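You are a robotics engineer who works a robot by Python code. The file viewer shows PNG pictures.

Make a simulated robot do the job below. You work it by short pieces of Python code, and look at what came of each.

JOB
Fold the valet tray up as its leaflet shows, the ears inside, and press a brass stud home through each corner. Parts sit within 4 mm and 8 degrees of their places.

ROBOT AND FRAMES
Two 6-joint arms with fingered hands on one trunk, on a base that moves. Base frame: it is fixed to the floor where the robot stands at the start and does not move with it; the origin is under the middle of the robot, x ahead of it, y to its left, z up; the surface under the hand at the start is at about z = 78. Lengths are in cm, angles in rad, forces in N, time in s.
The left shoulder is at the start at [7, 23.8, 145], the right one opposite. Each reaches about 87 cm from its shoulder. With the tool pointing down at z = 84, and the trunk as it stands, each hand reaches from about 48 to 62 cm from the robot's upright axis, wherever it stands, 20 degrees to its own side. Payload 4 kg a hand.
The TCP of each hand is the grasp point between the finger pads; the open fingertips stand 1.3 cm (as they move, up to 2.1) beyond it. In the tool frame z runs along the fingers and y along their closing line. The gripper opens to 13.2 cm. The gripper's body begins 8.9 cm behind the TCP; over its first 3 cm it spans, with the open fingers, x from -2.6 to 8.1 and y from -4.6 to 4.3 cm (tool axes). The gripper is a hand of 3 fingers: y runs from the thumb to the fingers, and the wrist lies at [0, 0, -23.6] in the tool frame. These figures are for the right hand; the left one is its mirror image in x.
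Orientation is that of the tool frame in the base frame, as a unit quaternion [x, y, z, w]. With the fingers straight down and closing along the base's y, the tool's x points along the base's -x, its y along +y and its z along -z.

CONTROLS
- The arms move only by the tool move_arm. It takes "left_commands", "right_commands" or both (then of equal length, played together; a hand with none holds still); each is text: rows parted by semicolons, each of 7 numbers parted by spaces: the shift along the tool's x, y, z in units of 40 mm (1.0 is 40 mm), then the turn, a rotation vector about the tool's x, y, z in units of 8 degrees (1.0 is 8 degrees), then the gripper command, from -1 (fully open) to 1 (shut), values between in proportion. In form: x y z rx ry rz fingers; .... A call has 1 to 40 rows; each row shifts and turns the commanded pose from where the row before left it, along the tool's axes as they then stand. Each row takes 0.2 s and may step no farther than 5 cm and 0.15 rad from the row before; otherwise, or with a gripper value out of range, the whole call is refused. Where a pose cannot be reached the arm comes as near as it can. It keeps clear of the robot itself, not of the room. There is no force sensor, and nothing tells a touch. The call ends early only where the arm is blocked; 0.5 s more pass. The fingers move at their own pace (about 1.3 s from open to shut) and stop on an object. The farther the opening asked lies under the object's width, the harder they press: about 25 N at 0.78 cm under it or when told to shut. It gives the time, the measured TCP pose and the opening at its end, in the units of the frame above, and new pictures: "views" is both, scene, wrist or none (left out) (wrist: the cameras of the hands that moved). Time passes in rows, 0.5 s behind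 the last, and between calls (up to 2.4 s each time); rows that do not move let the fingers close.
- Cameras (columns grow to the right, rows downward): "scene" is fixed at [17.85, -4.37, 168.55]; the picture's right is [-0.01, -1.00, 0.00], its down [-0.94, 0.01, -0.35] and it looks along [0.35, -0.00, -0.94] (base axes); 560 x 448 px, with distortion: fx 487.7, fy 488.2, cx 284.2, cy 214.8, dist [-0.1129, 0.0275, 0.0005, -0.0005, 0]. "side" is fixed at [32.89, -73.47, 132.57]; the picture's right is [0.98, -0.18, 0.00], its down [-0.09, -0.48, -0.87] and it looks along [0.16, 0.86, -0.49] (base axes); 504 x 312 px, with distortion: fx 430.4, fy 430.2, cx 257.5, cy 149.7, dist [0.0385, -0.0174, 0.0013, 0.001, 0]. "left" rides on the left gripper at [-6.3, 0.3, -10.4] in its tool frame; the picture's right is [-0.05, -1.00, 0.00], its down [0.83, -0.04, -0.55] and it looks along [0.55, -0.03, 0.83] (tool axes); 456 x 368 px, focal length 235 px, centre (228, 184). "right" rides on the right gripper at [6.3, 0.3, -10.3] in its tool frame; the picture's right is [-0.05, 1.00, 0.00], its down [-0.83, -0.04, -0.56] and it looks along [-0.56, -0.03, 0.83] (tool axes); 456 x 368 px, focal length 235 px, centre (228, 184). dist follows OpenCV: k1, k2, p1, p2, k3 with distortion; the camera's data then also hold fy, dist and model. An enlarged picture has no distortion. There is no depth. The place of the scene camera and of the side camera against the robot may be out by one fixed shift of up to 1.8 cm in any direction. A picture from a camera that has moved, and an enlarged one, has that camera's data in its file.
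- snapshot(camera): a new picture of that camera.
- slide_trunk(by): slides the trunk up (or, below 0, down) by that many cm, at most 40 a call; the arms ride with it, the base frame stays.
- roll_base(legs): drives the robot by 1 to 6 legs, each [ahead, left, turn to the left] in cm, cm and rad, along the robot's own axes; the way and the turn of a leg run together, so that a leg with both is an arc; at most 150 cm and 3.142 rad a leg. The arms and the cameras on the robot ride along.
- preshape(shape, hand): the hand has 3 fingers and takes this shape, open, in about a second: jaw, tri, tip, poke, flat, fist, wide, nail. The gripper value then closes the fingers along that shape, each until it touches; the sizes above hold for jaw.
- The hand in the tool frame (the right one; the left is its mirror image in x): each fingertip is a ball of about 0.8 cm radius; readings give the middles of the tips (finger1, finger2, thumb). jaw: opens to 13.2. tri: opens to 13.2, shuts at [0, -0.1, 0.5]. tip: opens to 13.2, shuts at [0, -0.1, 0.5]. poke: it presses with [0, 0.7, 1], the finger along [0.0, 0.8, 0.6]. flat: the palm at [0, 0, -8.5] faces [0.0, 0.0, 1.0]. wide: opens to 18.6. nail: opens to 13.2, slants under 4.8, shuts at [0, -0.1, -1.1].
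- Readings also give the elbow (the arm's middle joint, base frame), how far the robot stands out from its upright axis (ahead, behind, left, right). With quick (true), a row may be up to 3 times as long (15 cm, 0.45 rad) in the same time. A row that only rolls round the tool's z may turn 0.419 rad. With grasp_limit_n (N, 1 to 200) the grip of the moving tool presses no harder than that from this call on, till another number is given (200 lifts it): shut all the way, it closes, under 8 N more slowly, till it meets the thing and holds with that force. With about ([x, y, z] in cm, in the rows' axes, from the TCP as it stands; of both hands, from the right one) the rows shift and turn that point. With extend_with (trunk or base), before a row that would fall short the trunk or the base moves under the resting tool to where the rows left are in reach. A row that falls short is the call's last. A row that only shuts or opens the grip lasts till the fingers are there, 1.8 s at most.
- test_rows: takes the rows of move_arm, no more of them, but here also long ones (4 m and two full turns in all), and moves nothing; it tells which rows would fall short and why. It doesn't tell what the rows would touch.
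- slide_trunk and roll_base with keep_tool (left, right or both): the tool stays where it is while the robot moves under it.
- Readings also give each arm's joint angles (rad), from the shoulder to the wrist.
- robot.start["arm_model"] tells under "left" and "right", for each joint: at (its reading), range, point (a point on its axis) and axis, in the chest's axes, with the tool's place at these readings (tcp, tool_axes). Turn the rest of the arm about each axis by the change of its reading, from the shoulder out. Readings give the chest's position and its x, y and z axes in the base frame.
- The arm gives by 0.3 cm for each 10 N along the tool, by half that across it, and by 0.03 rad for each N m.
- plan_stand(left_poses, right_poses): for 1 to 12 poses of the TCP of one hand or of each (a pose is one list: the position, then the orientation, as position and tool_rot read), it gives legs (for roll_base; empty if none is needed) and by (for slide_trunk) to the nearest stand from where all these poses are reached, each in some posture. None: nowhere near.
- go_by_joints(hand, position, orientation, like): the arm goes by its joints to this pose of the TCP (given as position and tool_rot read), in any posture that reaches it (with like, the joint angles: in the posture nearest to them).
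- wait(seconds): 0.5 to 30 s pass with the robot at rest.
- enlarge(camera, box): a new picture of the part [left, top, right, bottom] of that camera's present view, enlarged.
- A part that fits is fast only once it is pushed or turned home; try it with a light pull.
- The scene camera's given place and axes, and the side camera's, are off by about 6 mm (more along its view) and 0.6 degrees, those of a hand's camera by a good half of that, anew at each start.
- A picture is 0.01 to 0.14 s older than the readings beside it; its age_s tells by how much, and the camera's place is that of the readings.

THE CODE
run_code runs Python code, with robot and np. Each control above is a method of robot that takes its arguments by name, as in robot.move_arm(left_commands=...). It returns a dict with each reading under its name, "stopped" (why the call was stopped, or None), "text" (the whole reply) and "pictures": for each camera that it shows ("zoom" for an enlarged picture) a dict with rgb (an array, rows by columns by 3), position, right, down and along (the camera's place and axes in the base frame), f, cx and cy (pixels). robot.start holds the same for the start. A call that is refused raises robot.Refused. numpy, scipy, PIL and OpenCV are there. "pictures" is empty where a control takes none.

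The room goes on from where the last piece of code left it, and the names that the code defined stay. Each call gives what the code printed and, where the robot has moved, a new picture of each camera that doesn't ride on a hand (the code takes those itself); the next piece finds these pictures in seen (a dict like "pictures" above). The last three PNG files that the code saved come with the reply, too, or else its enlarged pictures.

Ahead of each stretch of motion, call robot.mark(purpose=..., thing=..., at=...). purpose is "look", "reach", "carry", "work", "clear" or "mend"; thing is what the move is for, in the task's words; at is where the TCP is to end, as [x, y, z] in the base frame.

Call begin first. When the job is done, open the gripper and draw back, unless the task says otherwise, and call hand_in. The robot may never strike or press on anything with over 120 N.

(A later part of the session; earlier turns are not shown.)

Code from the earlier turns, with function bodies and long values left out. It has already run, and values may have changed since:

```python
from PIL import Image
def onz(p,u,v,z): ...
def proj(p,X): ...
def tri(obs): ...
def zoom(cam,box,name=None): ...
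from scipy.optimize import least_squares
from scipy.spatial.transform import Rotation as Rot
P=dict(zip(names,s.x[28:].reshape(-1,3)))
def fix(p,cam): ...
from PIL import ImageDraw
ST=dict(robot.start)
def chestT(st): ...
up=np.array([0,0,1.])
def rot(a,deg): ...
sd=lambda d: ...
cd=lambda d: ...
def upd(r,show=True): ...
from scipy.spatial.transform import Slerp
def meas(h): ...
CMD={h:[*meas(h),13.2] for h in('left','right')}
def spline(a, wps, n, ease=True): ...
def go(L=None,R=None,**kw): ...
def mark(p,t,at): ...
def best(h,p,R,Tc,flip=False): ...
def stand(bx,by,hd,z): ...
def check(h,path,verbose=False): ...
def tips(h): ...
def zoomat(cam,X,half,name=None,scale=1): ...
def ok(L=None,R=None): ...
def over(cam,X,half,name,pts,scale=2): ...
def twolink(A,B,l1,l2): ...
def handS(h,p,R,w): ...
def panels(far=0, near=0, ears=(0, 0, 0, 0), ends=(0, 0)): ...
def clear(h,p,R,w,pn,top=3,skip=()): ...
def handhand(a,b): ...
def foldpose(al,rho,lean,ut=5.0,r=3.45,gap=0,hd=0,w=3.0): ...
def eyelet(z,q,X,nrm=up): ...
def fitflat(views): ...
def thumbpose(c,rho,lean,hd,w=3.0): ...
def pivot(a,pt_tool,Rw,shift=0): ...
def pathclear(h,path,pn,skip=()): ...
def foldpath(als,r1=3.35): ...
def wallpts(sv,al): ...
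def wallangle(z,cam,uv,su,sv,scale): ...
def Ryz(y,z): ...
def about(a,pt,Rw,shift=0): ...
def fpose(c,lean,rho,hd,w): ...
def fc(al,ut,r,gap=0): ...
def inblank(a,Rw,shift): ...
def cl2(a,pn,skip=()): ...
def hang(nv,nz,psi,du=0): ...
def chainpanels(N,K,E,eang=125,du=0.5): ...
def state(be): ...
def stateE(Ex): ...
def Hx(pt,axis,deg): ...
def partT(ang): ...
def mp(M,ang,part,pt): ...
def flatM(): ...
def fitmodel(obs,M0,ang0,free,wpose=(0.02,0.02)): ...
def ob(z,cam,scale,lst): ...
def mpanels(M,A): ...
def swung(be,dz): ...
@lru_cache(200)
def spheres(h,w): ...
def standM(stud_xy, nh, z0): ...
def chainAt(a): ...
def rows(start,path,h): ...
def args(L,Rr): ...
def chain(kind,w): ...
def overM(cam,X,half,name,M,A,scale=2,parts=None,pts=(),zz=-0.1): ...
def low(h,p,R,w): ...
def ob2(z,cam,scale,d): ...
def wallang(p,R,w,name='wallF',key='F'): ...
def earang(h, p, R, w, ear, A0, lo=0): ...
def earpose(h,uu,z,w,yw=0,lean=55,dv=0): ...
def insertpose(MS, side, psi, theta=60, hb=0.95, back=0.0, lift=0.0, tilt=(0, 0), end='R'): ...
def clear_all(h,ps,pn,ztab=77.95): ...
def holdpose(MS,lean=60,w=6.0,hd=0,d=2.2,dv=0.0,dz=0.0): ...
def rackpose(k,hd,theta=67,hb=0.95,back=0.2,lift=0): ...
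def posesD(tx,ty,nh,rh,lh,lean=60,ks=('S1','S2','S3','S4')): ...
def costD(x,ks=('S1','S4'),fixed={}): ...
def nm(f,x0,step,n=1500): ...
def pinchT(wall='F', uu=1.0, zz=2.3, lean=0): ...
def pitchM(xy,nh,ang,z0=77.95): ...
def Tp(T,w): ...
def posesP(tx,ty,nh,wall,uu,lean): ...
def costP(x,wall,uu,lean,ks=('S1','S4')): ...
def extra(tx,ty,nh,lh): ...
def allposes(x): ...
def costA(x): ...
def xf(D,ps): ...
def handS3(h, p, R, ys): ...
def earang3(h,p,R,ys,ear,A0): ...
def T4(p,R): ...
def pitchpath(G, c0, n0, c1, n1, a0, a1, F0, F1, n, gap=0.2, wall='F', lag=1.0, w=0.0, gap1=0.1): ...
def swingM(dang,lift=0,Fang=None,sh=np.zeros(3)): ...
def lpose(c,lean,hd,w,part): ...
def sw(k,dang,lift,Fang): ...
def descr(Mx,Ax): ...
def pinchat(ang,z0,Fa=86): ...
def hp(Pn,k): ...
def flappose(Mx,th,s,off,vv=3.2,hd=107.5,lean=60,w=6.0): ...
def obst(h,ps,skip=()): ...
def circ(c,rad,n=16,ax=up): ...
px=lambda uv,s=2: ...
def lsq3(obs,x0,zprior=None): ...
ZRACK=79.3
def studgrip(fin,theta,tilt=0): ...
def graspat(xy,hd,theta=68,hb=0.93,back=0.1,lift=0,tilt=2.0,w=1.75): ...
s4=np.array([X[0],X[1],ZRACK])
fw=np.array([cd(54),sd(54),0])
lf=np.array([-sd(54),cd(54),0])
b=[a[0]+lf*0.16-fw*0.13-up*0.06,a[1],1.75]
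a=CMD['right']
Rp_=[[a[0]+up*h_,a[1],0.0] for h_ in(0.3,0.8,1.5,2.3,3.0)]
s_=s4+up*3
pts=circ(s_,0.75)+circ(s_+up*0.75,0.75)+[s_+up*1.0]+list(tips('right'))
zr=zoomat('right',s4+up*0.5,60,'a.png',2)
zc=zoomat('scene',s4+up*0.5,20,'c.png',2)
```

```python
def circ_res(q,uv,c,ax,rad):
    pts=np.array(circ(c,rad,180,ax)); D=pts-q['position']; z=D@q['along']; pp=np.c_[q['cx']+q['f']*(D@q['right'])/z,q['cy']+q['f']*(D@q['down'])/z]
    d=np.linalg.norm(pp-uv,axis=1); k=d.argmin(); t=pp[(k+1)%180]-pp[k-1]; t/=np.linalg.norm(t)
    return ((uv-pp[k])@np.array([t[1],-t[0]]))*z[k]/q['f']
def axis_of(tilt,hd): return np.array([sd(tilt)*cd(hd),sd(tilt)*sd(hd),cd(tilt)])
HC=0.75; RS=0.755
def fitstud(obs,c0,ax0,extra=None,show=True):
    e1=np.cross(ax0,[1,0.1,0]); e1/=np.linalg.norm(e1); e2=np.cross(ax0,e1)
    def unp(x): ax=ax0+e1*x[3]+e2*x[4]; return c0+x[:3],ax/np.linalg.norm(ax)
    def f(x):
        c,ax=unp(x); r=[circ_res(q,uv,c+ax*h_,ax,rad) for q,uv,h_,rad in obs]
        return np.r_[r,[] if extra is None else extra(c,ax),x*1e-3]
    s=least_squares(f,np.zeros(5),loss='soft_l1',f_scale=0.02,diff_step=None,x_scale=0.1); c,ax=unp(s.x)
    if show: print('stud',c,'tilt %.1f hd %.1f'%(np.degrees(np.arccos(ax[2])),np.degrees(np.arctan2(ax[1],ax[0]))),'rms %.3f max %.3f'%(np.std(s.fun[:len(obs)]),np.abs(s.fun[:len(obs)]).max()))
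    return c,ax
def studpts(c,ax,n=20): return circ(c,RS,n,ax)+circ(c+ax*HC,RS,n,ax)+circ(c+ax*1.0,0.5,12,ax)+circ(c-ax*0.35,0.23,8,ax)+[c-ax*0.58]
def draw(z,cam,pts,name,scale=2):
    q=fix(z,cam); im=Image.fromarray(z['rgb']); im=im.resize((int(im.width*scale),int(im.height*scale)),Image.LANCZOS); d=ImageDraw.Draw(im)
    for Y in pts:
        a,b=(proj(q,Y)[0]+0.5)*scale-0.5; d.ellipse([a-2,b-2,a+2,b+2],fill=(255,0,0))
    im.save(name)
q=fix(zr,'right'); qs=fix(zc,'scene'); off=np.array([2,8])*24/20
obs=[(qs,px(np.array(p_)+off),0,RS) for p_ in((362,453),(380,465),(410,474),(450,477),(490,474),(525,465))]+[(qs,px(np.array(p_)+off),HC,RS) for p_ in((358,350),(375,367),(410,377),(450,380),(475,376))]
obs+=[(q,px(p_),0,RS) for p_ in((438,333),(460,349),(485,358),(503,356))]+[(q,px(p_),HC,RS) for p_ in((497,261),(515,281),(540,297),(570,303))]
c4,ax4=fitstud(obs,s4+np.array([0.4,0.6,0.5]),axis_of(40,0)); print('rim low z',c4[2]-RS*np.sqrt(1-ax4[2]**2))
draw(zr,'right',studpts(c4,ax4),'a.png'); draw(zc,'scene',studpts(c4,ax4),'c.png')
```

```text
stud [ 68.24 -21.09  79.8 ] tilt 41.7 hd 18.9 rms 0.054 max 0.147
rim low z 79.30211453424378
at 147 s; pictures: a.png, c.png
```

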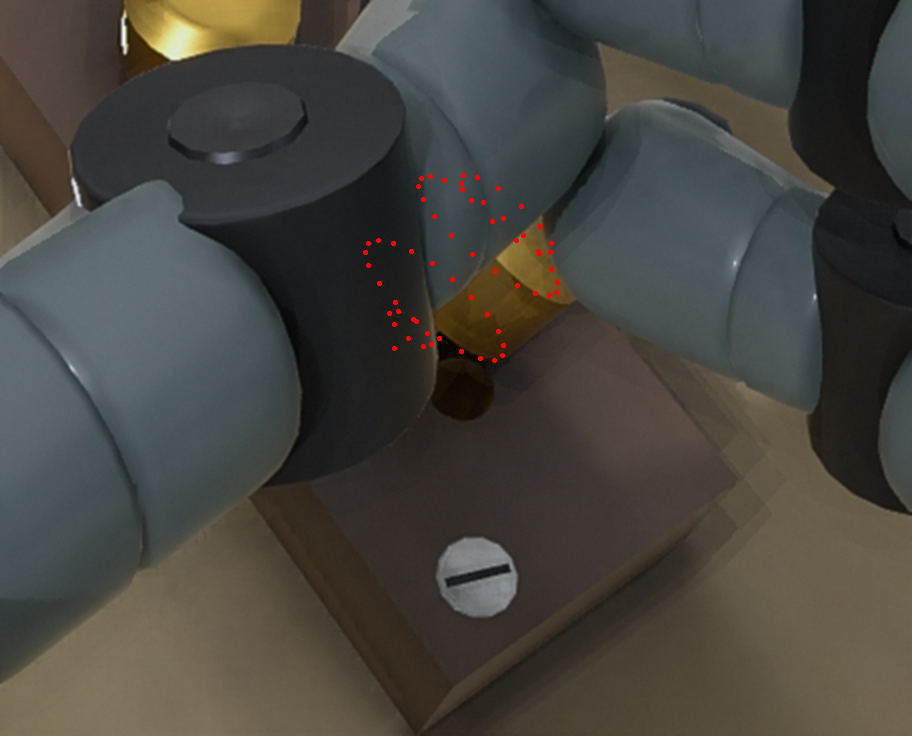

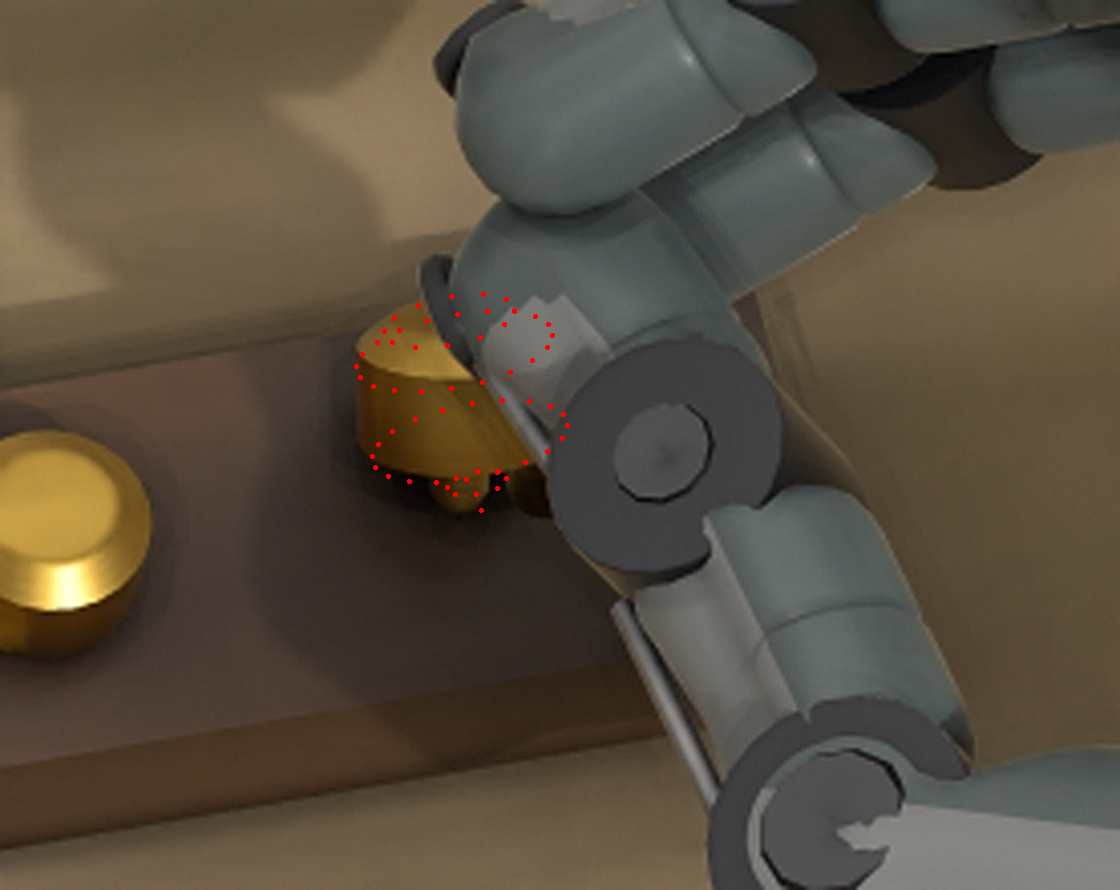

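```python
def ptres(q,uv,X): return list((proj(q,X)[0]-uv)*((X-q['position'])@q['along'])/q['f'])
for hd0 in(-10,0,10):
    ex=lambda c,ax:[ptres(qs,px(np.array((459,505))+off),c-ax*0.55)[0]*2, 0.5*(c[2]-RS*np.sqrt(1-ax[2]**2)-ZRACK)]
    c4,ax4=fitstud(obs,np.array([68.3,-21.05,79.8]),axis_of(41,hd0),ex); print('rim low z',c4[2]-RS*np.sqrt(1-ax4[2]**2))
print([round(circ_res(q_,uv,c4+ax4*h_,ax4,rad),2) for q_,uv,h_,rad in obs])
draw(zr,'right',studpts(c4,ax4),'a.png'); draw(zc,'scene',studpts(c4,ax4),'c.png')
```

```text
stud [ 68.33 -21.01  79.74] tilt 36.8 hd 13.2 rms 0.060 max 0.140
rim low z 79.28641219370853
stud [ 68.33 -21.01  79.74] tilt 36.8 hd 13.2 rms 0.060 max 0.140
rim low z 79.28641587023485
stud [ 68.33 -21.01  79.74] tilt 36.8 hd 13.2 rms 0.060 max 0.140
rim low z 79.28641452599082
[np.float64(-0.03), np.float64(-0.04), np.float64(-0.05), np.float64(-0.06), np.float64(-0.08), np.float64(-0.1), np.float64(0.06), np.float64(0.03), np.float64(0.02), np.float64(-0.01), np.float64(-0.0), np.float64(0.04), np.float64(0.01), np.float64(-0.0), np.float64(-0.03), np.float64(0.12), np.float64(0.06), np.float64(0.01), np.float64(-0.14)]
at 147 s; pictures: a.png, c.png
```

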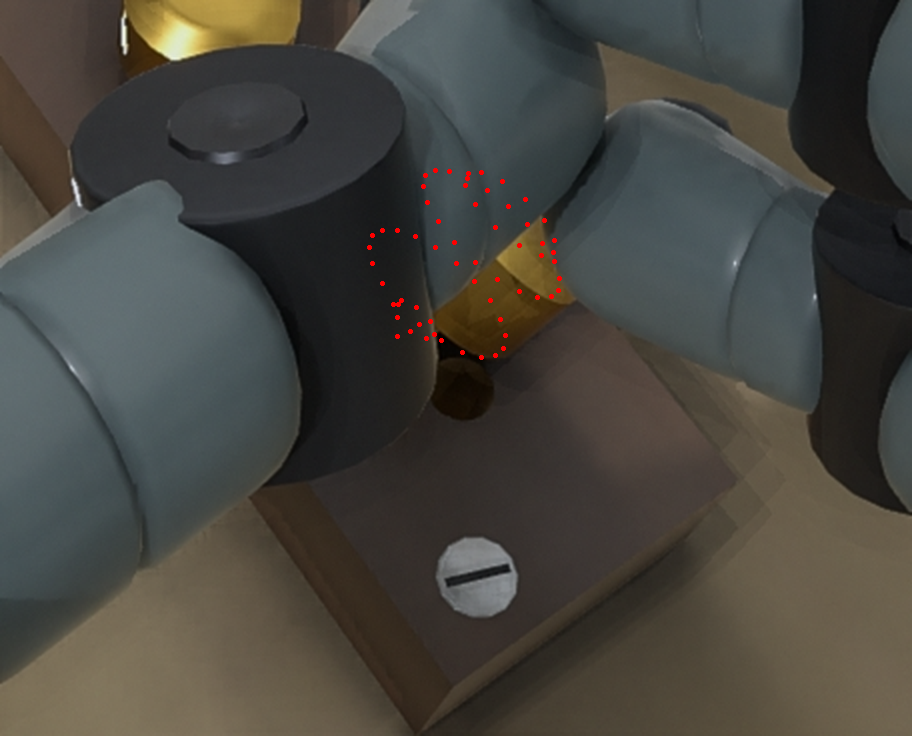

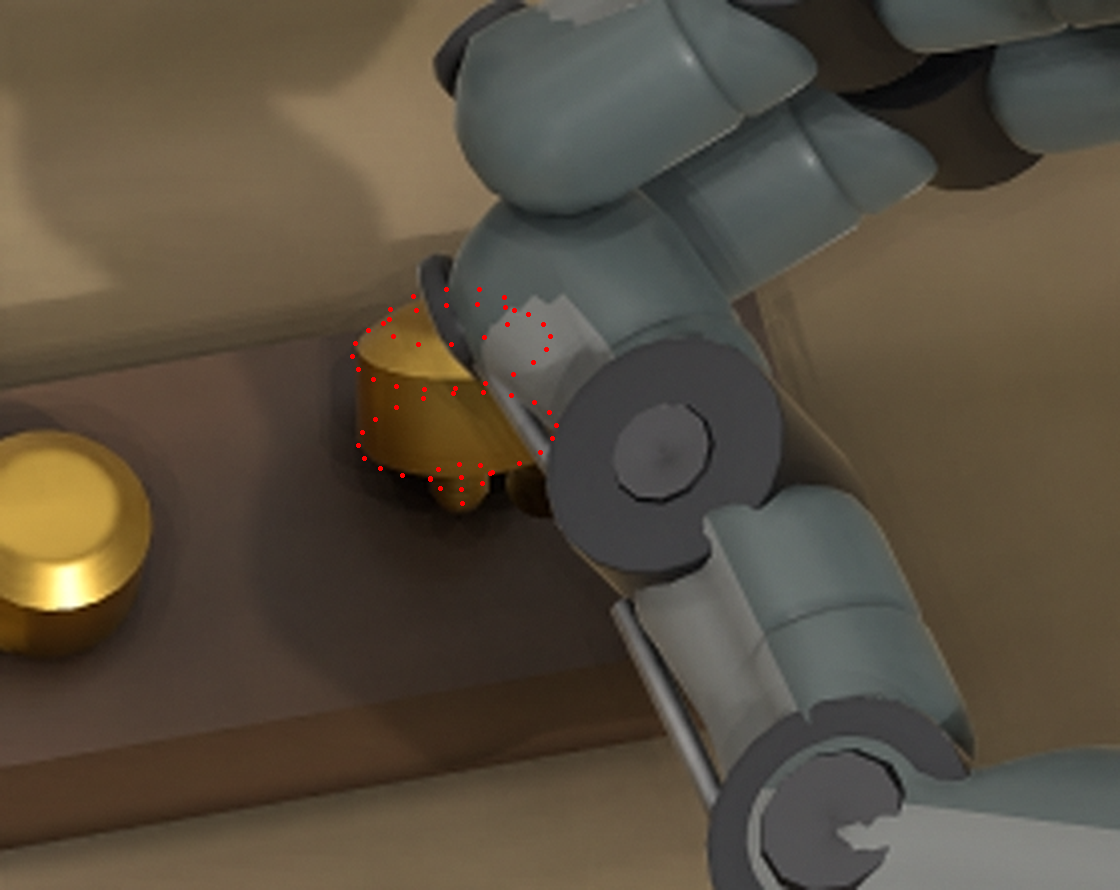

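```python
def f(x):
    c=x[:3]; ax=axis_of(x[3],x[4]); hc=x[5]; r=[]
    for q_,uv,h_,rad in obs: r.append(circ_res(q_,uv+(x[6:8] if q_ is qs else 0),c+ax*(hc if h_>0 else 0),ax,rad))
    r+=[ptres(qs,px(np.array((459,505))+off)+x[6:8],c-ax*0.55)[0]*2, 0.5*(c[2]-RS*sd(x[3])-ZRACK)]
    return np.r_[r,x[6:8]*0.003]
def circ_res(q,uv,c,ax,rad):
    pts=np.array(circ(c,rad,240,ax)); D=pts-q['position']; z=D@q['along']; pp=np.c_[q['cx']+q['f']*(D@q['right'])/z,q['cy']+q['f']*(D@q['down'])/z]
    d=np.linalg.norm(pp-uv,axis=1); k=d.argmin(); t=pp[(k+1)%240]-pp[k-1]; t/=np.linalg.norm(t)
    return ((uv-pp[k])@np.array([t[1],-t[0]]))*z[k]/q['f']
for t0_,h0_ in((42,0),(46,10),(40,-10)):
    s=least_squares(f,np.r_[68.4,-21.05,79.82,t0_,h0_,0.85,0,0],x_scale=[.1,.1,.1,5,5,.1,3,3],diff_step=None); print(s.x,np.round(s.fun,2))
c4=s.x[:3]; ax4=axis_of(*s.x[3:5]); HC=s.x[5]
draw(zr,'right',studpts(c4,ax4),'a.png'); draw(zc,'scene',studpts(c4,ax4),'c.png')
```

```text
[ 68.37 -21.06  79.79  40.69   6.14   0.79   1.48 -11.9 ] [ 0.    0.01 -0.   -0.   -0.    0.   -0.   -0.   -0.01 -0.01  0.01 -0.01 -0.    0.02  0.01  0.01 -0.01  0.   -0.02 -0.   -0.    0.   -0.04]
[ 68.37 -21.06  79.79  40.69   6.14   0.79   1.48 -11.9 ] [ 0.    0.01 -0.   -0.   -0.    0.   -0.   -0.   -0.01 -0.01  0.01 -0.01 -0.    0.02  0.01  0.01 -0.01  0.   -0.02 -0.   -0.    0.   -0.04]
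[ 68.37 -21.06  79.79  40.69   6.14   0.79   1.48 -11.9 ] [ 0.    0.01 -0.   -0.   -0.    0.   -0.   -0.   -0.01 -0.01  0.01 -0.01 -0.    0.02  0.01  0.01 -0.01  0.   -0.02 -0.   -0.    0.   -0.04]
at 147 s; pictures: a.png, c.png
```

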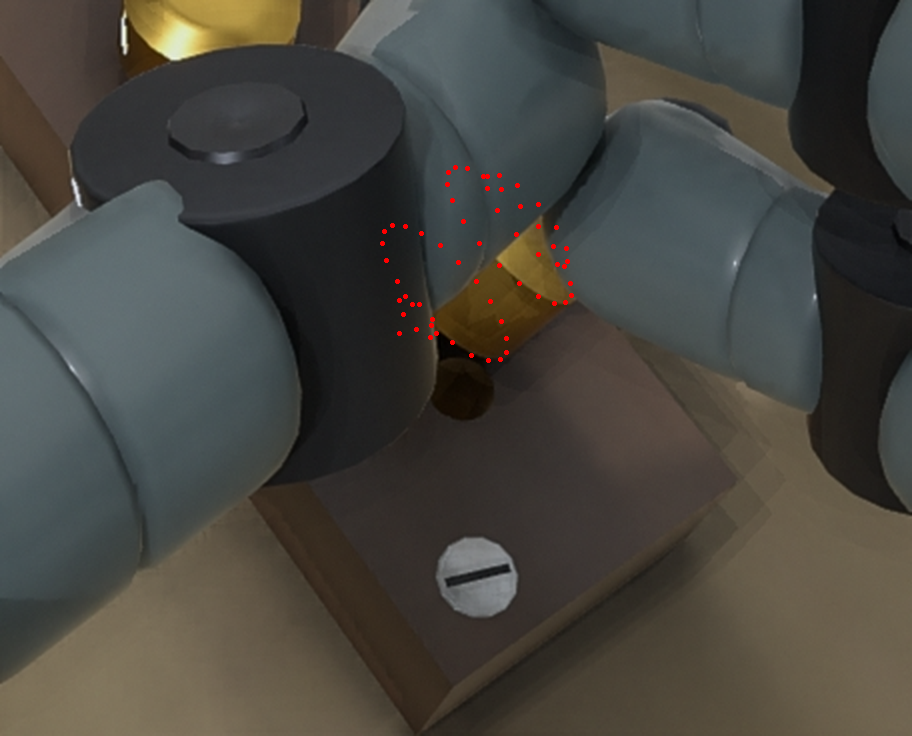

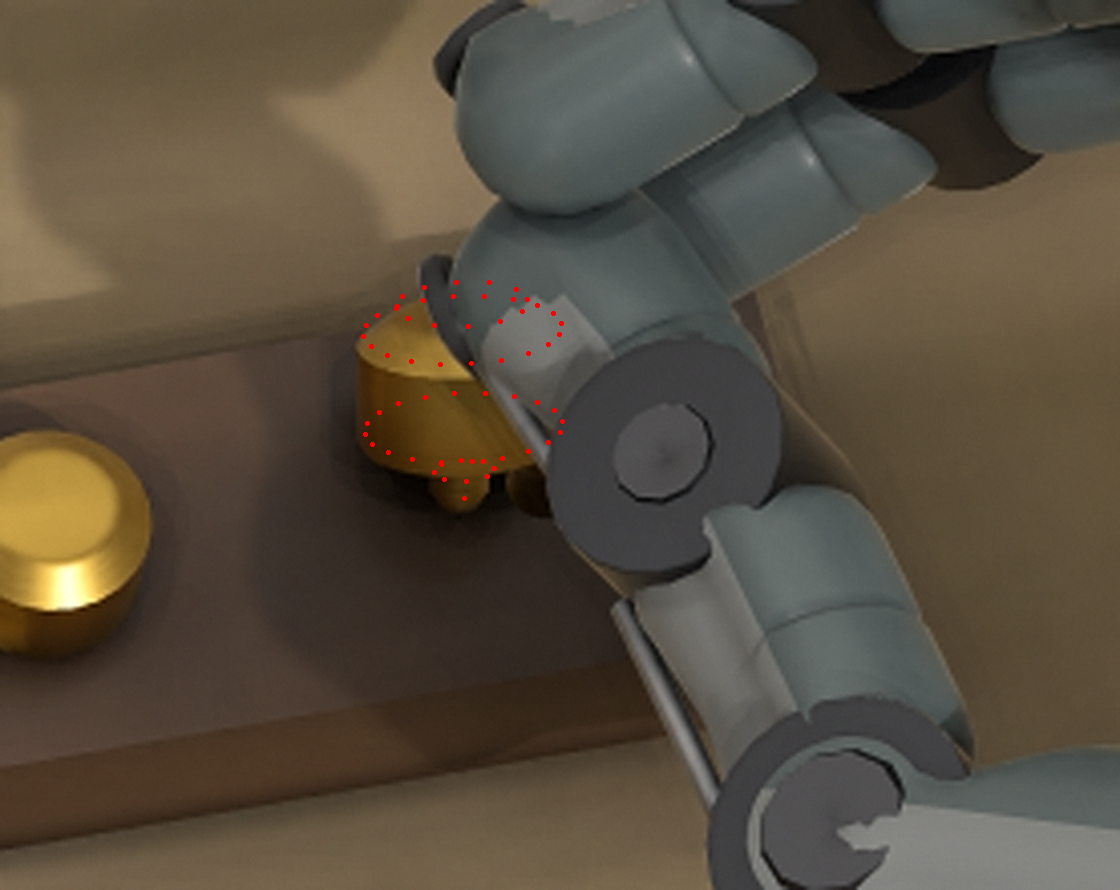

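```python
HC=0.79
def graspS(c,ax,fwd,theta=68,hb=0.65,back=0.0,w=1.75,tilt=0):
    f_=fwd-ax*(fwd@ax); f_/=np.linalg.norm(f_); Rh=np.stack([f_,np.cross(ax,f_),ax],1)
    G,cc=studgrip('f2',theta,tilt); R=Rh@G
    return [c+ax*hb-f_*back-R@cc,R,w]
f0=np.array([cd(6.1),sd(6.1),0]); f0=f0-ax4*(f0@ax4); f0/=np.linalg.norm(f0); Tc=chestT(ST)
# leaflet as a panel
print(Tc[:3,3])
for phi in(-10,0,10,20,30,40):
    for th in(62,68):
        g=graspS(c4,ax4,rot(ax4,phi)@f0,th,0.68); z_=g[1][:,2]
        ms=[best('right',g[0],g[1],stand(-11.16,-14.69,32.55,z0))[1] for z0 in(128,124,120)]
        X_,r_,N_=handS('right',*g)
        print(phi,th,'lean %.0f hd %.0f'%(np.degrees(np.arccos(-z_[2])),np.degrees(np.arctan2(z_[1],z_[0]))),np.round(ms,2),obst('right',g,skip=('S4',))[:3],'max x %.1f'%(X_[:,0]+r_).max())
```

```text
[-11.07 -15.   127.78]
-10 62 lean 23 hd -21 [0.65 0.6  0.48] [(-0.28, 't0', 'S3'), (-0.13, 't0tip', 'rack'), (0.8, 'tnail', 'table')] max x 73.4
-10 68 lean 29 hd -17 [0.78 0.65 0.54] [(-0.37, 't0', 'S3'), (-0.14, 't0tip', 'rack'), (0.77, 'tnail', 'table')] max x 72.0
0 62 lean 21 hd 2 [0.73 0.63 0.52] [(-0.15, 't0', 'S3'), (-0.07, 'f2nail', 'rack'), (1.03, 'tnail', 'table')] max x 73.0
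0 68 lean 27 hd 3 [0.83 0.71 0.6 ] [(-0.18, 't0', 'S3'), (-0.07, 'f2nail', 'rack'), (1.01, 'tnail', 'table')] max x 71.9
10 62 lean 22 hd 26 [0.72 0.68 0.58] [(-0.07, 'f2nail', 'rack'), (0.0, 't0', 'S3'), (0.93, 'f2nail', 'table')] max x 72.9
10 68 lean 28 hd 23 [0.86 0.77 0.67] [(-0.07, 'f2nail', 'rack'), (-0.03, 't0', 'S3'), (0.94, 'f2nail', 'table')] max x 72.1
20 62 lean 26 hd 46 [0.65 0.73 0.63] [(-0.15, 'f20tip', 'rack'), (0.1, 't0tip', 'S3'), (0.73, 'f2nail', 'table')] max x 72.8
20 68 lean 31 hd 41 [0.78 0.83 0.74] [(-0.14, 'f20tip', 'rack'), (0.1, 't0tip', 'S3'), (0.74, 'f2nail', 'table')] max x 72.5
30 62 lean 30 hd 62 [0.46 0.64 0.65] [(-0.34, 'f20tip', 'rack'), (0.1, 'tnail', 'S3'), (0.55, 'f2nail', 'table')] max x 73.2
30 68 lean 35 hd 56 [0.63 0.78 0.77] [(-0.33, 'f20tip', 'rack'), (0.15, 'tnail', 'S3'), (0.57, 'f2nail', 'table')] max x 72.7
40 62 lean 36 hd 74 [-0.45  0.37  0.56] [(-0.46, 'f20tip', 'rack'), (0.29, 'tnail', 'S3'), (0.41, 'f2nail', 'table')] max x 73.7
40 68 lean 41 hd 68 [0.29 0.55 0.7 ] [(-0.46, 'f20tip', 'rack'), (0.35, 'tnail', 'S3'), (0.43, 'f2nail', 'table')] max x 73.3
at 147 s; pictures: none, as the robot has not moved
```

```python
P['S3']=np.array([67.41,-17.77,80.31])
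def rackclear(h,ps,others):
    X_,r_,N_=handS(h,*ps); ra=(P['S1']-P['S4'])[:2]; ra=ra/np.linalg.norm(ra); rc=(P['S1']+P['S4'])[:2]/2; D=X_[:,:2]-rc
    Q=np.c_[np.abs(D@ra)-8.45,np.abs(D@np.array([ra[1],-ra[0]]))-1.6,X_[:,2]-ZRACK]; d=np.linalg.norm(np.maximum(Q,0),axis=1)+np.minimum(Q.max(1),0)-r_; out={}
    for k in np.where(d<0.15)[0]: out[N_[k]]=round(min(out.get(N_[k],9),float(d[k])),2)
    for s_ in others:
        d=np.hypot(np.maximum(np.linalg.norm(X_[:,:2]-P[s_][:2],axis=1)-RS,0),np.maximum(X_[:,2]-80.1,0))-r_; k=d.argmin(); out[s_+':'+N_[k]]=round(float(d[k]),2)
    return out
for phi in(3,6,9,12):
    for hb in(0.66,0.72,0.78):
        g=graspS(c4,ax4,rot(ax4,phi)@f0,68,hb,w=1.7); print(phi,hb,rackclear('right',g,['S3']))
print(tri([(fix(seen['scene'],'scene'),(341,125)),(fix(seen['side'],'side'),(418,238))]) if False else '')
for cam,uv in(('scene',(341.5,125)),):
    print(onz(fix(robot.snapshot(camera=cam)['pictures'][cam],cam),*uv,78.0))
```

```text
3 0.66 {'t0tip': 0.12, 'f2nail': -0.19, 'tnail': -0.2, 'S3:t0': -0.02}
3 0.72 {'f2nail': -0.15, 'tnail': -0.16, 'S3:t0': 0.02}
3 0.78 {'f2nail': -0.1, 'tnail': -0.11, 'S3:t0': 0.06}
6 0.66 {'f20tip': 0.12, 'f2nail': -0.26, 'tnail': -0.13, 'S3:t0': 0.03}
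6 0.72 {'f2nail': -0.21, 'tnail': -0.08, 'S3:t0': 0.07}
6 0.78 {'f2nail': -0.17, 'tnail': -0.04, 'S3:t0': 0.11}
9 0.66 {'f20tip': 0.06, 'f2nail': -0.32, 'tnail': -0.06, 'S3:t0': 0.09}
9 0.72 {'f20tip': 0.1, 'f2nail': -0.28, 'tnail': -0.01, 'S3:t0tip': 0.13}
9 0.78 {'f20tip': 0.15, 'f2nail': -0.23, 'tnail': 0.03, 'S3:t0tip': 0.16}
12 0.66 {'f20tip': -0.0, 'f2nail': -0.39, 'tnail': 0.02, 'S3:t0tip': 0.11}
12 0.72 {'f20tip': 0.04, 'f2nail': -0.34, 'tnail': 0.06, 'S3:t0tip': 0.14}
12 0.78 {'f20tip': 0.09, 'f2nail': -0.3, 'tnail': 0.11, 'S3:tnail': 0.18}

[ 71.99 -17.63  78.  ]
at 147 s; pictures: none, as the robot has not moved
```

```python
GF=rot(ax4,3.5)@f0
g=graspS(c4,ax4,GF,70,0.72,0.12,w=1.7); print(rackclear('right',g,['S3']))
e=np.array([0,0,-0.2]); zt_=g[1][:,2]; appr=-(zt_-up)/np.linalg.norm(zt_-up)
pre=[g[0]+appr*1.5-e,g[1],1.7]
a=CMD['right']; mid=[(a[0]+pre[0])/2+up*0.8,Slerp([0,1],Rot.from_matrix([a[1],pre[1]]))(0.6).as_matrix(),1.7]
Rp_=spline(a,[mid,pre],10); check('right',Rp_); print(min(obst('right',x,skip=('S4',))[0] for x in Rp_))
if ok(None,Rp_):
    mark('mend','brass stud 1',g[0]); r=go(None,Rp_,views='none',grasp_limit_n=5)
pts=studpts(c4,ax4)+list(tips('right'))
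zr=over('right',c4+up*0.5,55,'a.png',pts,scale=2)
zc=over('scene',c4+up*0.5,24,'b.png',pts,scale=2)
zs=over('side',c4+up*0.8,24,'c.png',pts,scale=2)
```

```text
{'f2nail': -0.07, 'tnail': -0.07, 'S3:t0': 0.05}
right min margin 0.42 max step 0.34 [ 0.46  0.44  1.18  0.26 -1.17  1.48]
(0.76, 'tnail', 'S3')
t 149.3 stopped None
  left [43.22, 5.19, 90.62] [0.857, 0.116, 0.07, 0.498] w 5.97 [[-1.17, 3.82, 0.53], [1.23, 3.8, 0.53], [0.04, -3.98, 0.32]] [0.901, -0.272, 0.0, 0.468, 0.883, -1.522, -1.761]
  right [68.85, -20.87, 82.75] [0.934, 0.251, 0.253, 0.023] w 1.73 [[1.23, 1.58, 0.49], [-1.28, 1.66, 0.48], [-0.05, -1.82, 0.39]] [0.447, 0.438, 0.0, 1.185, 0.267, -1.162, 1.478]
  left meas-cmd [ 0.25 -0.21  0.2 ] [-0.28 -0.34  0.06]
  right meas-cmd [ 0.23 -0.03 -0.  ] [-0.12 -0.1   0.26]
   ["right joints allow a turn about the tool's z of: [1.396, -4.363]", 'chest position: [-11.1, -15.05, 128.04]']
at 149 s; pictures: scene, side, a.png, b.png, c.png
```

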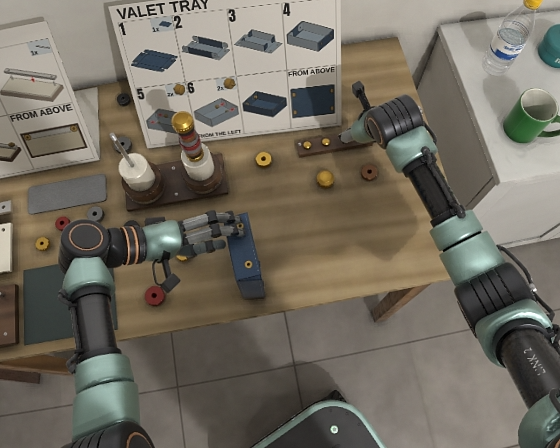

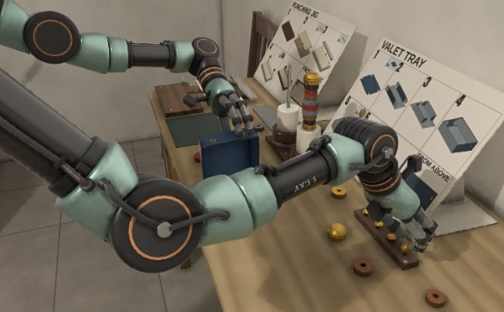

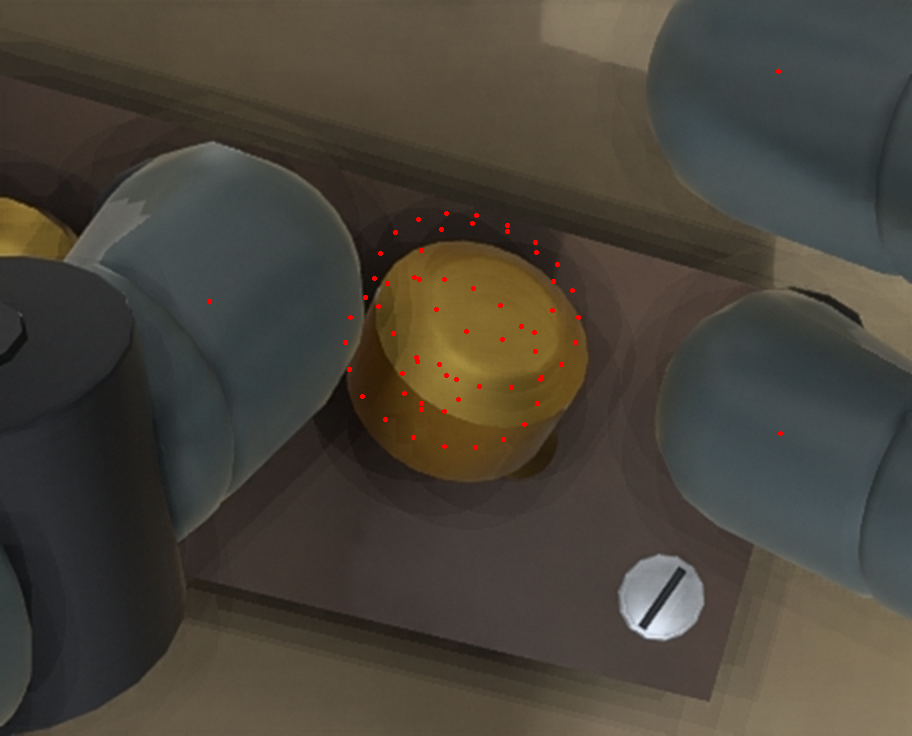

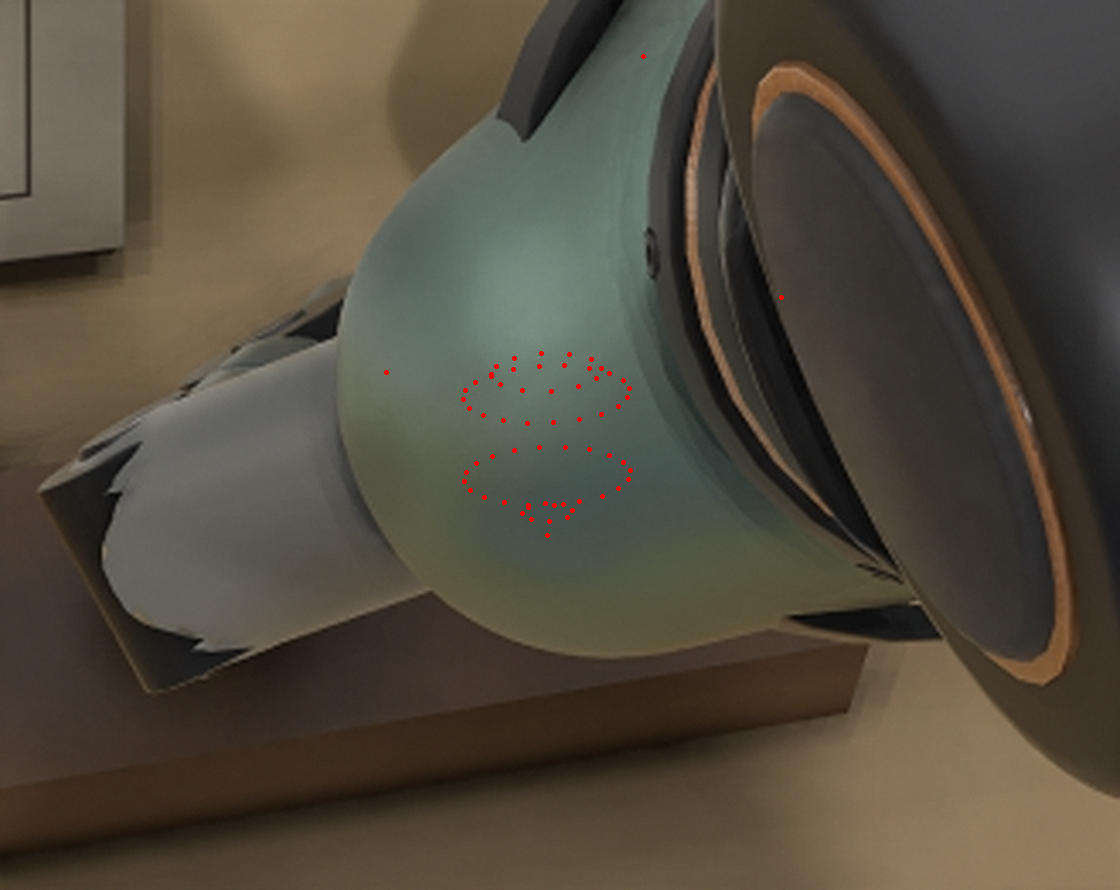

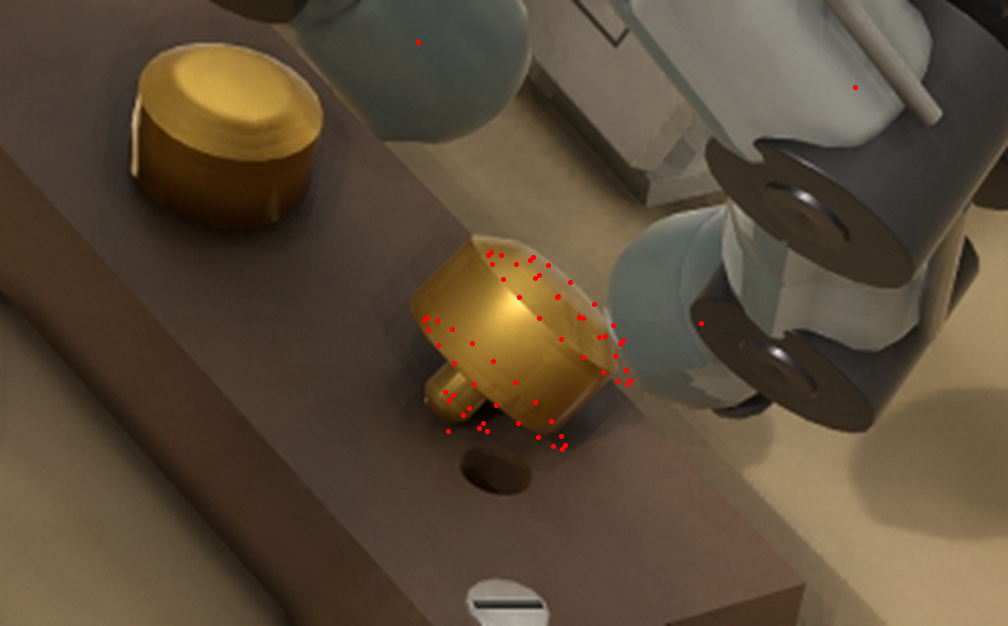

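```python
q=fix(zr,'right'); qs=fix(zs,'side'); off=np.array([-2,19])
obs=[(q,px(p_),HC,RS) for p_ in((378,300),(392,263),(415,246),(455,241),(500,250),(545,280),(575,318),(587,355),(578,390),(555,415),(515,427),(470,420),(425,392),(392,352))]
obs+=[(q,px(p_),0,RS) for p_ in((348,375),(362,418),(395,455),(435,476),(475,481),(515,471))]
obs+=[(qs,px(np.array(p_)+off),HC,RS) for p_ in((470,240),(490,280),(530,322),(570,355),(610,378))]+[(qs,px(np.array(p_)+off),0,RS) for p_ in((412,305),(435,345),(475,385),(515,418),(548,434))]
c5,ax5=fitstud(obs,c4-np.array([0.2,0,0]),ax4); print('rim low z',c5[2]-RS*np.sqrt(1-ax5[2]**2))
print([round(float(circ_res(q_,uv,c5+ax5*h_,ax5,rad)),2) for q_,uv,h_,rad in obs])
draw(zr,'right',studpts(c5,ax5),'a.png')
def toolpose(z): # tool pose that belongs to a right-hand picture
    return meas('right')
print('screw',onz(q,*px((662,597)),ZRACK+0.02))
```

```text
stud [ 68.19 -21.14  79.84] tilt 39.0 hd 0.3 rms 0.028 max 0.078
rim low z 79.36500588432276
[-0.04, -0.06, -0.05, -0.01, -0.0, 0.01, -0.01, -0.03, -0.02, -0.01, -0.0, 0.0, 0.02, 0.0, 0.01, 0.01, 0.01, 0.0, -0.01, -0.04, -0.08, -0.05, -0.03, -0.01, -0.02, -0.01, 0.01, 0.04, 0.04, 0.03]
screw [ 67.38 -23.46  79.32]
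at 149 s; pictures: a.png
```

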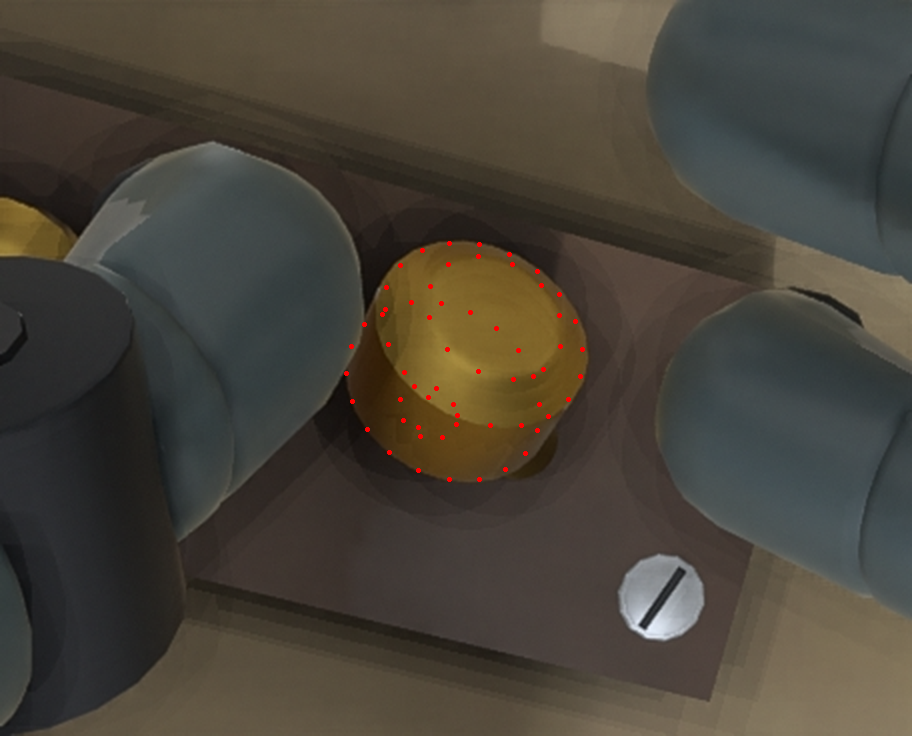

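```python
c5=np.array([68.2,-21.13,79.81]); ax5=axis_of(40,3)
pr,Rr_=meas('right'); a=CMD['right']; e=pr-a[0]; Re=Rr_@a[1].T
f0=np.array([cd(3),sd(3),0]); f0=f0-ax5*(f0@ax5); f0/=np.linalg.norm(f0); GF=rot(ax5,4)@f0
g=graspS(c5,ax5,GF,70,0.72,0.12,w=1.7); print(rackclear('right',g,['S3']))
Rp_=[[g[0]+appr*d_-e,Re.T@g[1],1.7] for d_ in(1.05,0.6,0.25,0.04)]
if ok(None,Rp_):
    mark('mend','brass stud 1',g[0]); r=go(None,Rp_,views='none')
pts=studpts(c5,ax5)+list(tips('right'))
zr=over('right',c5+up*0.5,55,'a.png',pts,scale=2)
zs=over('side',c5+up*0.8,24,'c.png',pts,scale=2)
```

```text
{'f2nail': -0.06, 'tnail': -0.04, 'S3:t0': 0.09}
t 150.6 stopped None
  left [43.19, 5.17, 90.65] [0.857, 0.116, 0.07, 0.498] w 5.97 [[-1.17, 3.82, 0.53], [1.23, 3.8, 0.53], [0.04, -3.98, 0.32]] [0.901, -0.272, 0.0, 0.466, 0.883, -1.522, -1.761]
  right [68.72, -20.58, 81.05] [0.94, 0.223, 0.257, 0.026] w 1.79 [[1.23, 1.58, 0.49], [-1.28, 1.66, 0.48], [-0.03, -1.71, 0.31]] [0.443, 0.415, 0.0, 1.152, 0.222, -1.121, 1.541]
  left meas-cmd [ 0.22 -0.23  0.23] [-0.28 -0.34  0.06]
  right meas-cmd [ 0.15  0.27 -0.12] [-0.03  0.04 -0.02]
   ["right joints allow a turn about the tool's z of: [1.396, -4.538]", 'chest position: [-11.03, -14.94, 128.06]']
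at 151 s; pictures: scene, side, a.png, c.png
```

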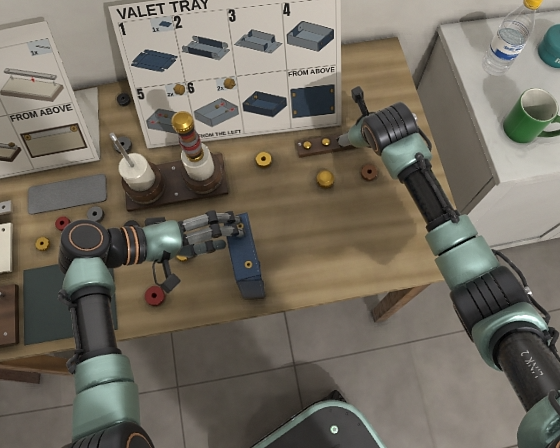

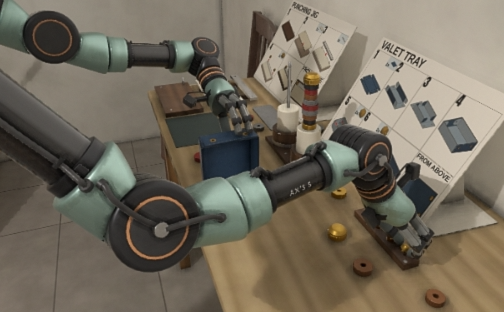

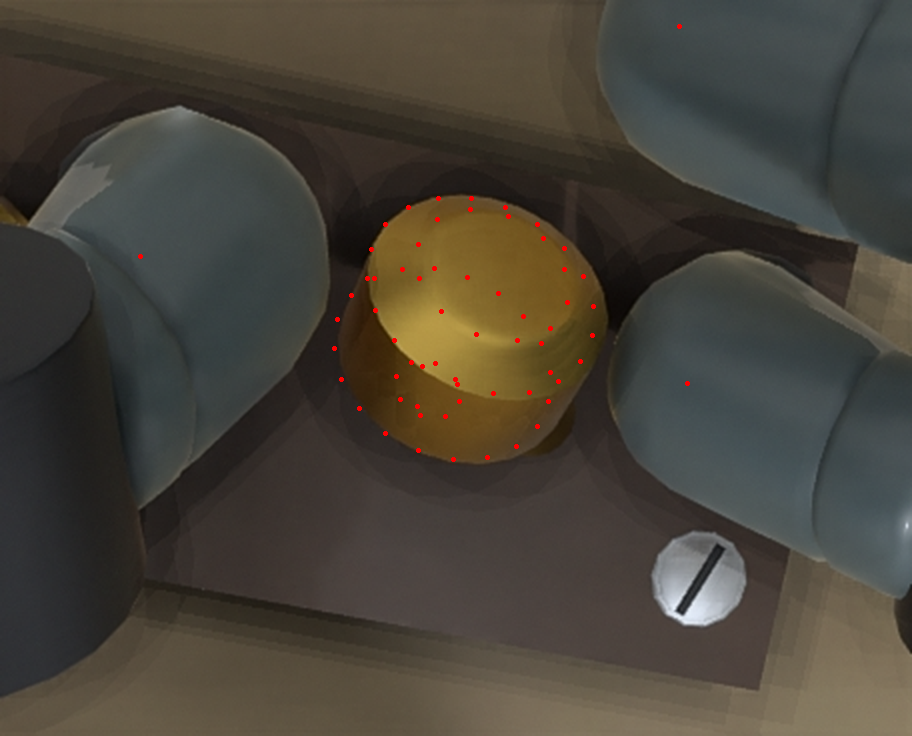

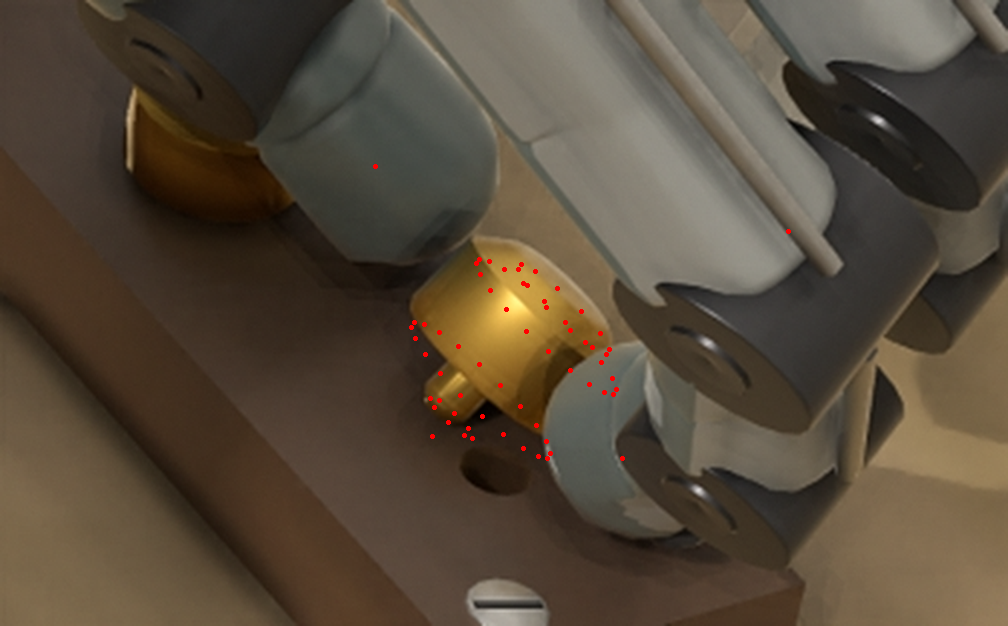

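```python
a=CMD['right']; r=go(None,[[a[0],a[1],0.0]],views='none',grasp_limit_n=5)
r=upd(robot.wait(seconds=0.5))
pts=studpts(c5,ax5)+list(tips('right'))
zr=over('right',c5+up*0.5,55,'a.png',pts,scale=2)
zs=over('side',c5+up*0.8,24,'c.png',pts,scale=2)
```

```text
t 151.3 stopped None
  left [43.19, 5.16, 90.64] [0.857, 0.116, 0.07, 0.498] w 5.96 [[-1.17, 3.82, 0.53], [1.23, 3.8, 0.53], [0.04, -3.98, 0.32]] [0.902, -0.272, 0.0, 0.464, 0.883, -1.52, -1.761]
  right [68.62, -20.74, 81.31] [0.939, 0.224, 0.259, 0.026] w 0.62 [[1.16, 0.89, 0.55], [-1.27, 1.39, 0.65], [0.01, -1.41, 0.51]] [0.443, 0.414, 0.0, 1.152, 0.218, -1.122, 1.541]
  left meas-cmd [ 0.22 -0.24  0.22] [-0.28 -0.34  0.06]
  right meas-cmd [0.05 0.11 0.14] [-0.01 -0.2   0.12]
   ["right joints allow a turn about the tool's z of: [1.396, -4.538]", 'chest position: [-11.04, -14.94, 128.06]']
t 151.8 stopped None
  left [43.19, 5.18, 90.62] [0.857, 0.117, 0.069, 0.498] w 6.01 [[-1.17, 3.82, 0.53], [1.23, 3.8, 0.53], [0.04, -3.98, 0.32]] [0.902, -0.272, 0.0, 0.464, 0.883, -1.52, -1.761]
  right [68.62, -20.73, 81.3] [0.939, 0.224, 0.259, 0.026] w 0.62 [[1.24, 0.54, 0.43], [-1.27, 1.39, 0.65], [0.0, -1.2, 0.46]] [0.443, 0.414, 0.0, 1.152, 0.218, -1.122, 1.543]
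at 152 s; pictures: scene, side, a.png, c.png
```

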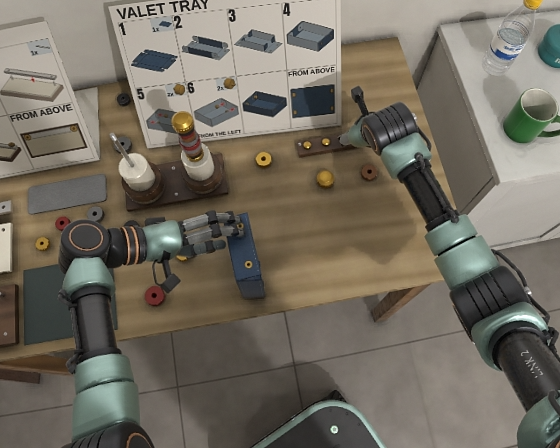

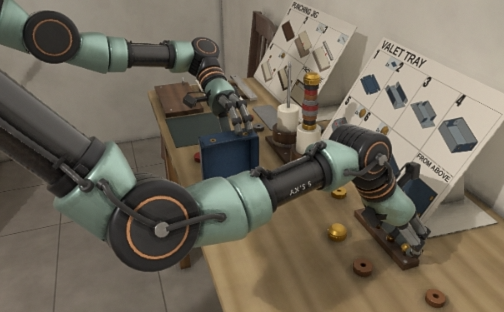

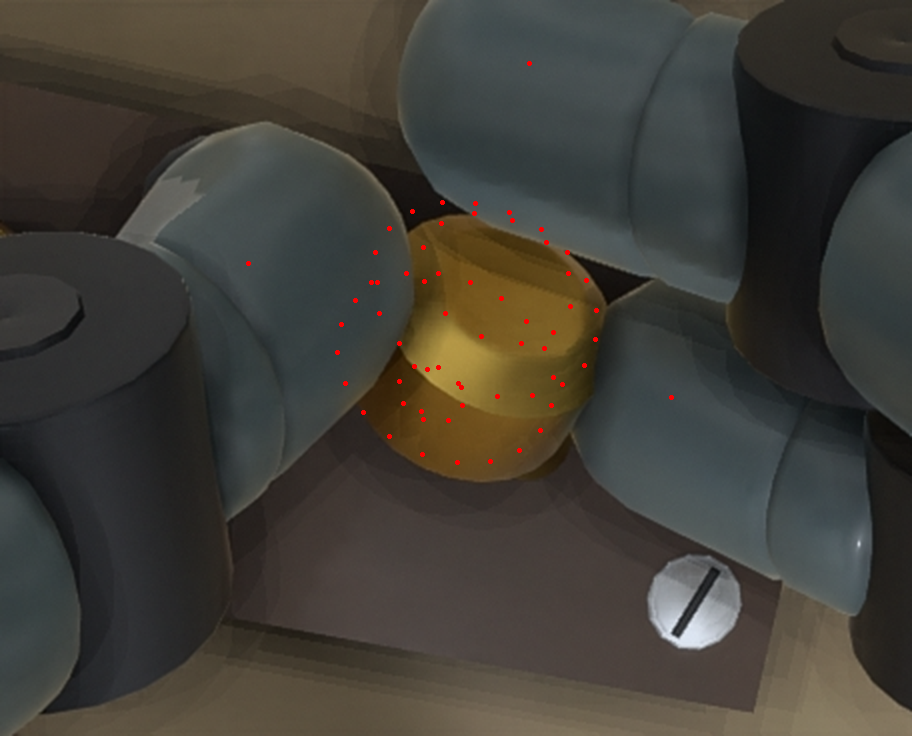

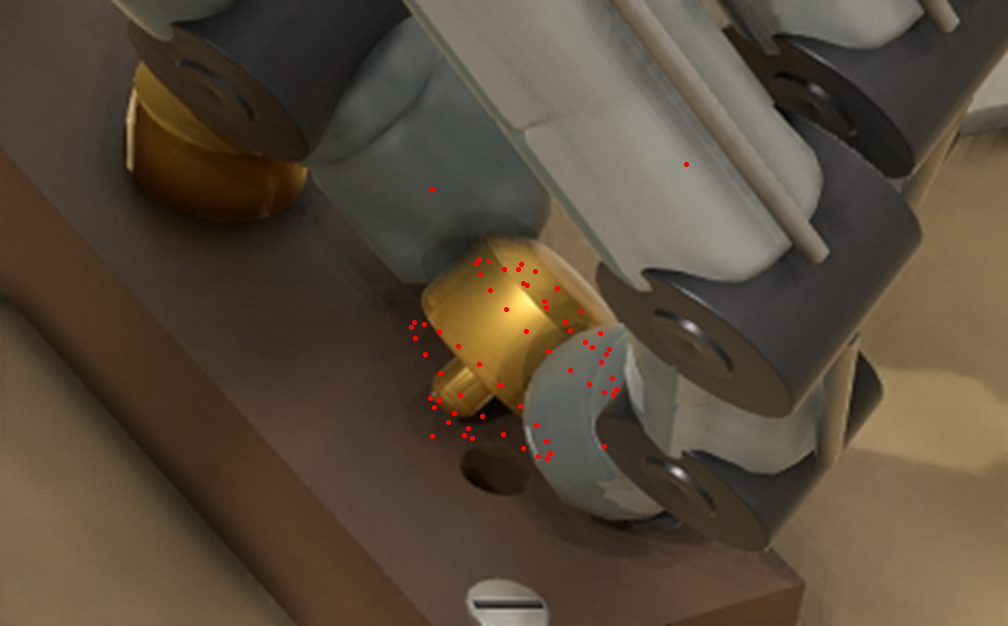

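```python
zg0=zr
a=CMD['right']; Rp_=[[a[0]+up*h_,a[1],0.0] for h_ in(0.4,1.1,1.9,2.5)]
mark('carry','brass stud 1',Rp_[-1][0]); r=go(None,Rp_,views='none')
BOXS=[190,150,266,212]
zg1=zoom('right',[180,140,290,229]); Image.fromarray(zg1['rgb']).resize((912,736),Image.LANCZOS).save('a.png')
zs=zoomat('side',c5+up*3,24,'c.png',2)
```

```text
t 153.3 stopped None
  left [43.23, 5.17, 90.63] [0.857, 0.116, 0.07, 0.498] w 5.94 [[-1.17, 3.82, 0.53], [1.23, 3.8, 0.53], [0.04, -3.98, 0.32]] [0.901, -0.272, 0.0, 0.468, 0.883, -1.522, -1.761]
  right [68.54, -20.9, 83.42] [0.94, 0.223, 0.256, 0.026] w 0.48 [[1.24, 0.54, 0.43], [-1.27, 1.39, 0.65], [0.0, -1.2, 0.46]] [0.44, 0.436, 0.0, 1.223, 0.239, -1.19, 1.552]
  left meas-cmd [ 0.26 -0.23  0.21] [-0.28 -0.34  0.06]
  right meas-cmd [-0.03 -0.05 -0.25] [-0.06  0.15 -0.02]
   ["right joints allow a turn about the tool's z of: [1.396, -4.538]", 'chest position: [-10.95, -15.01, 127.9]']
at 153 s; pictures: scene, side, a.png, c.png
```

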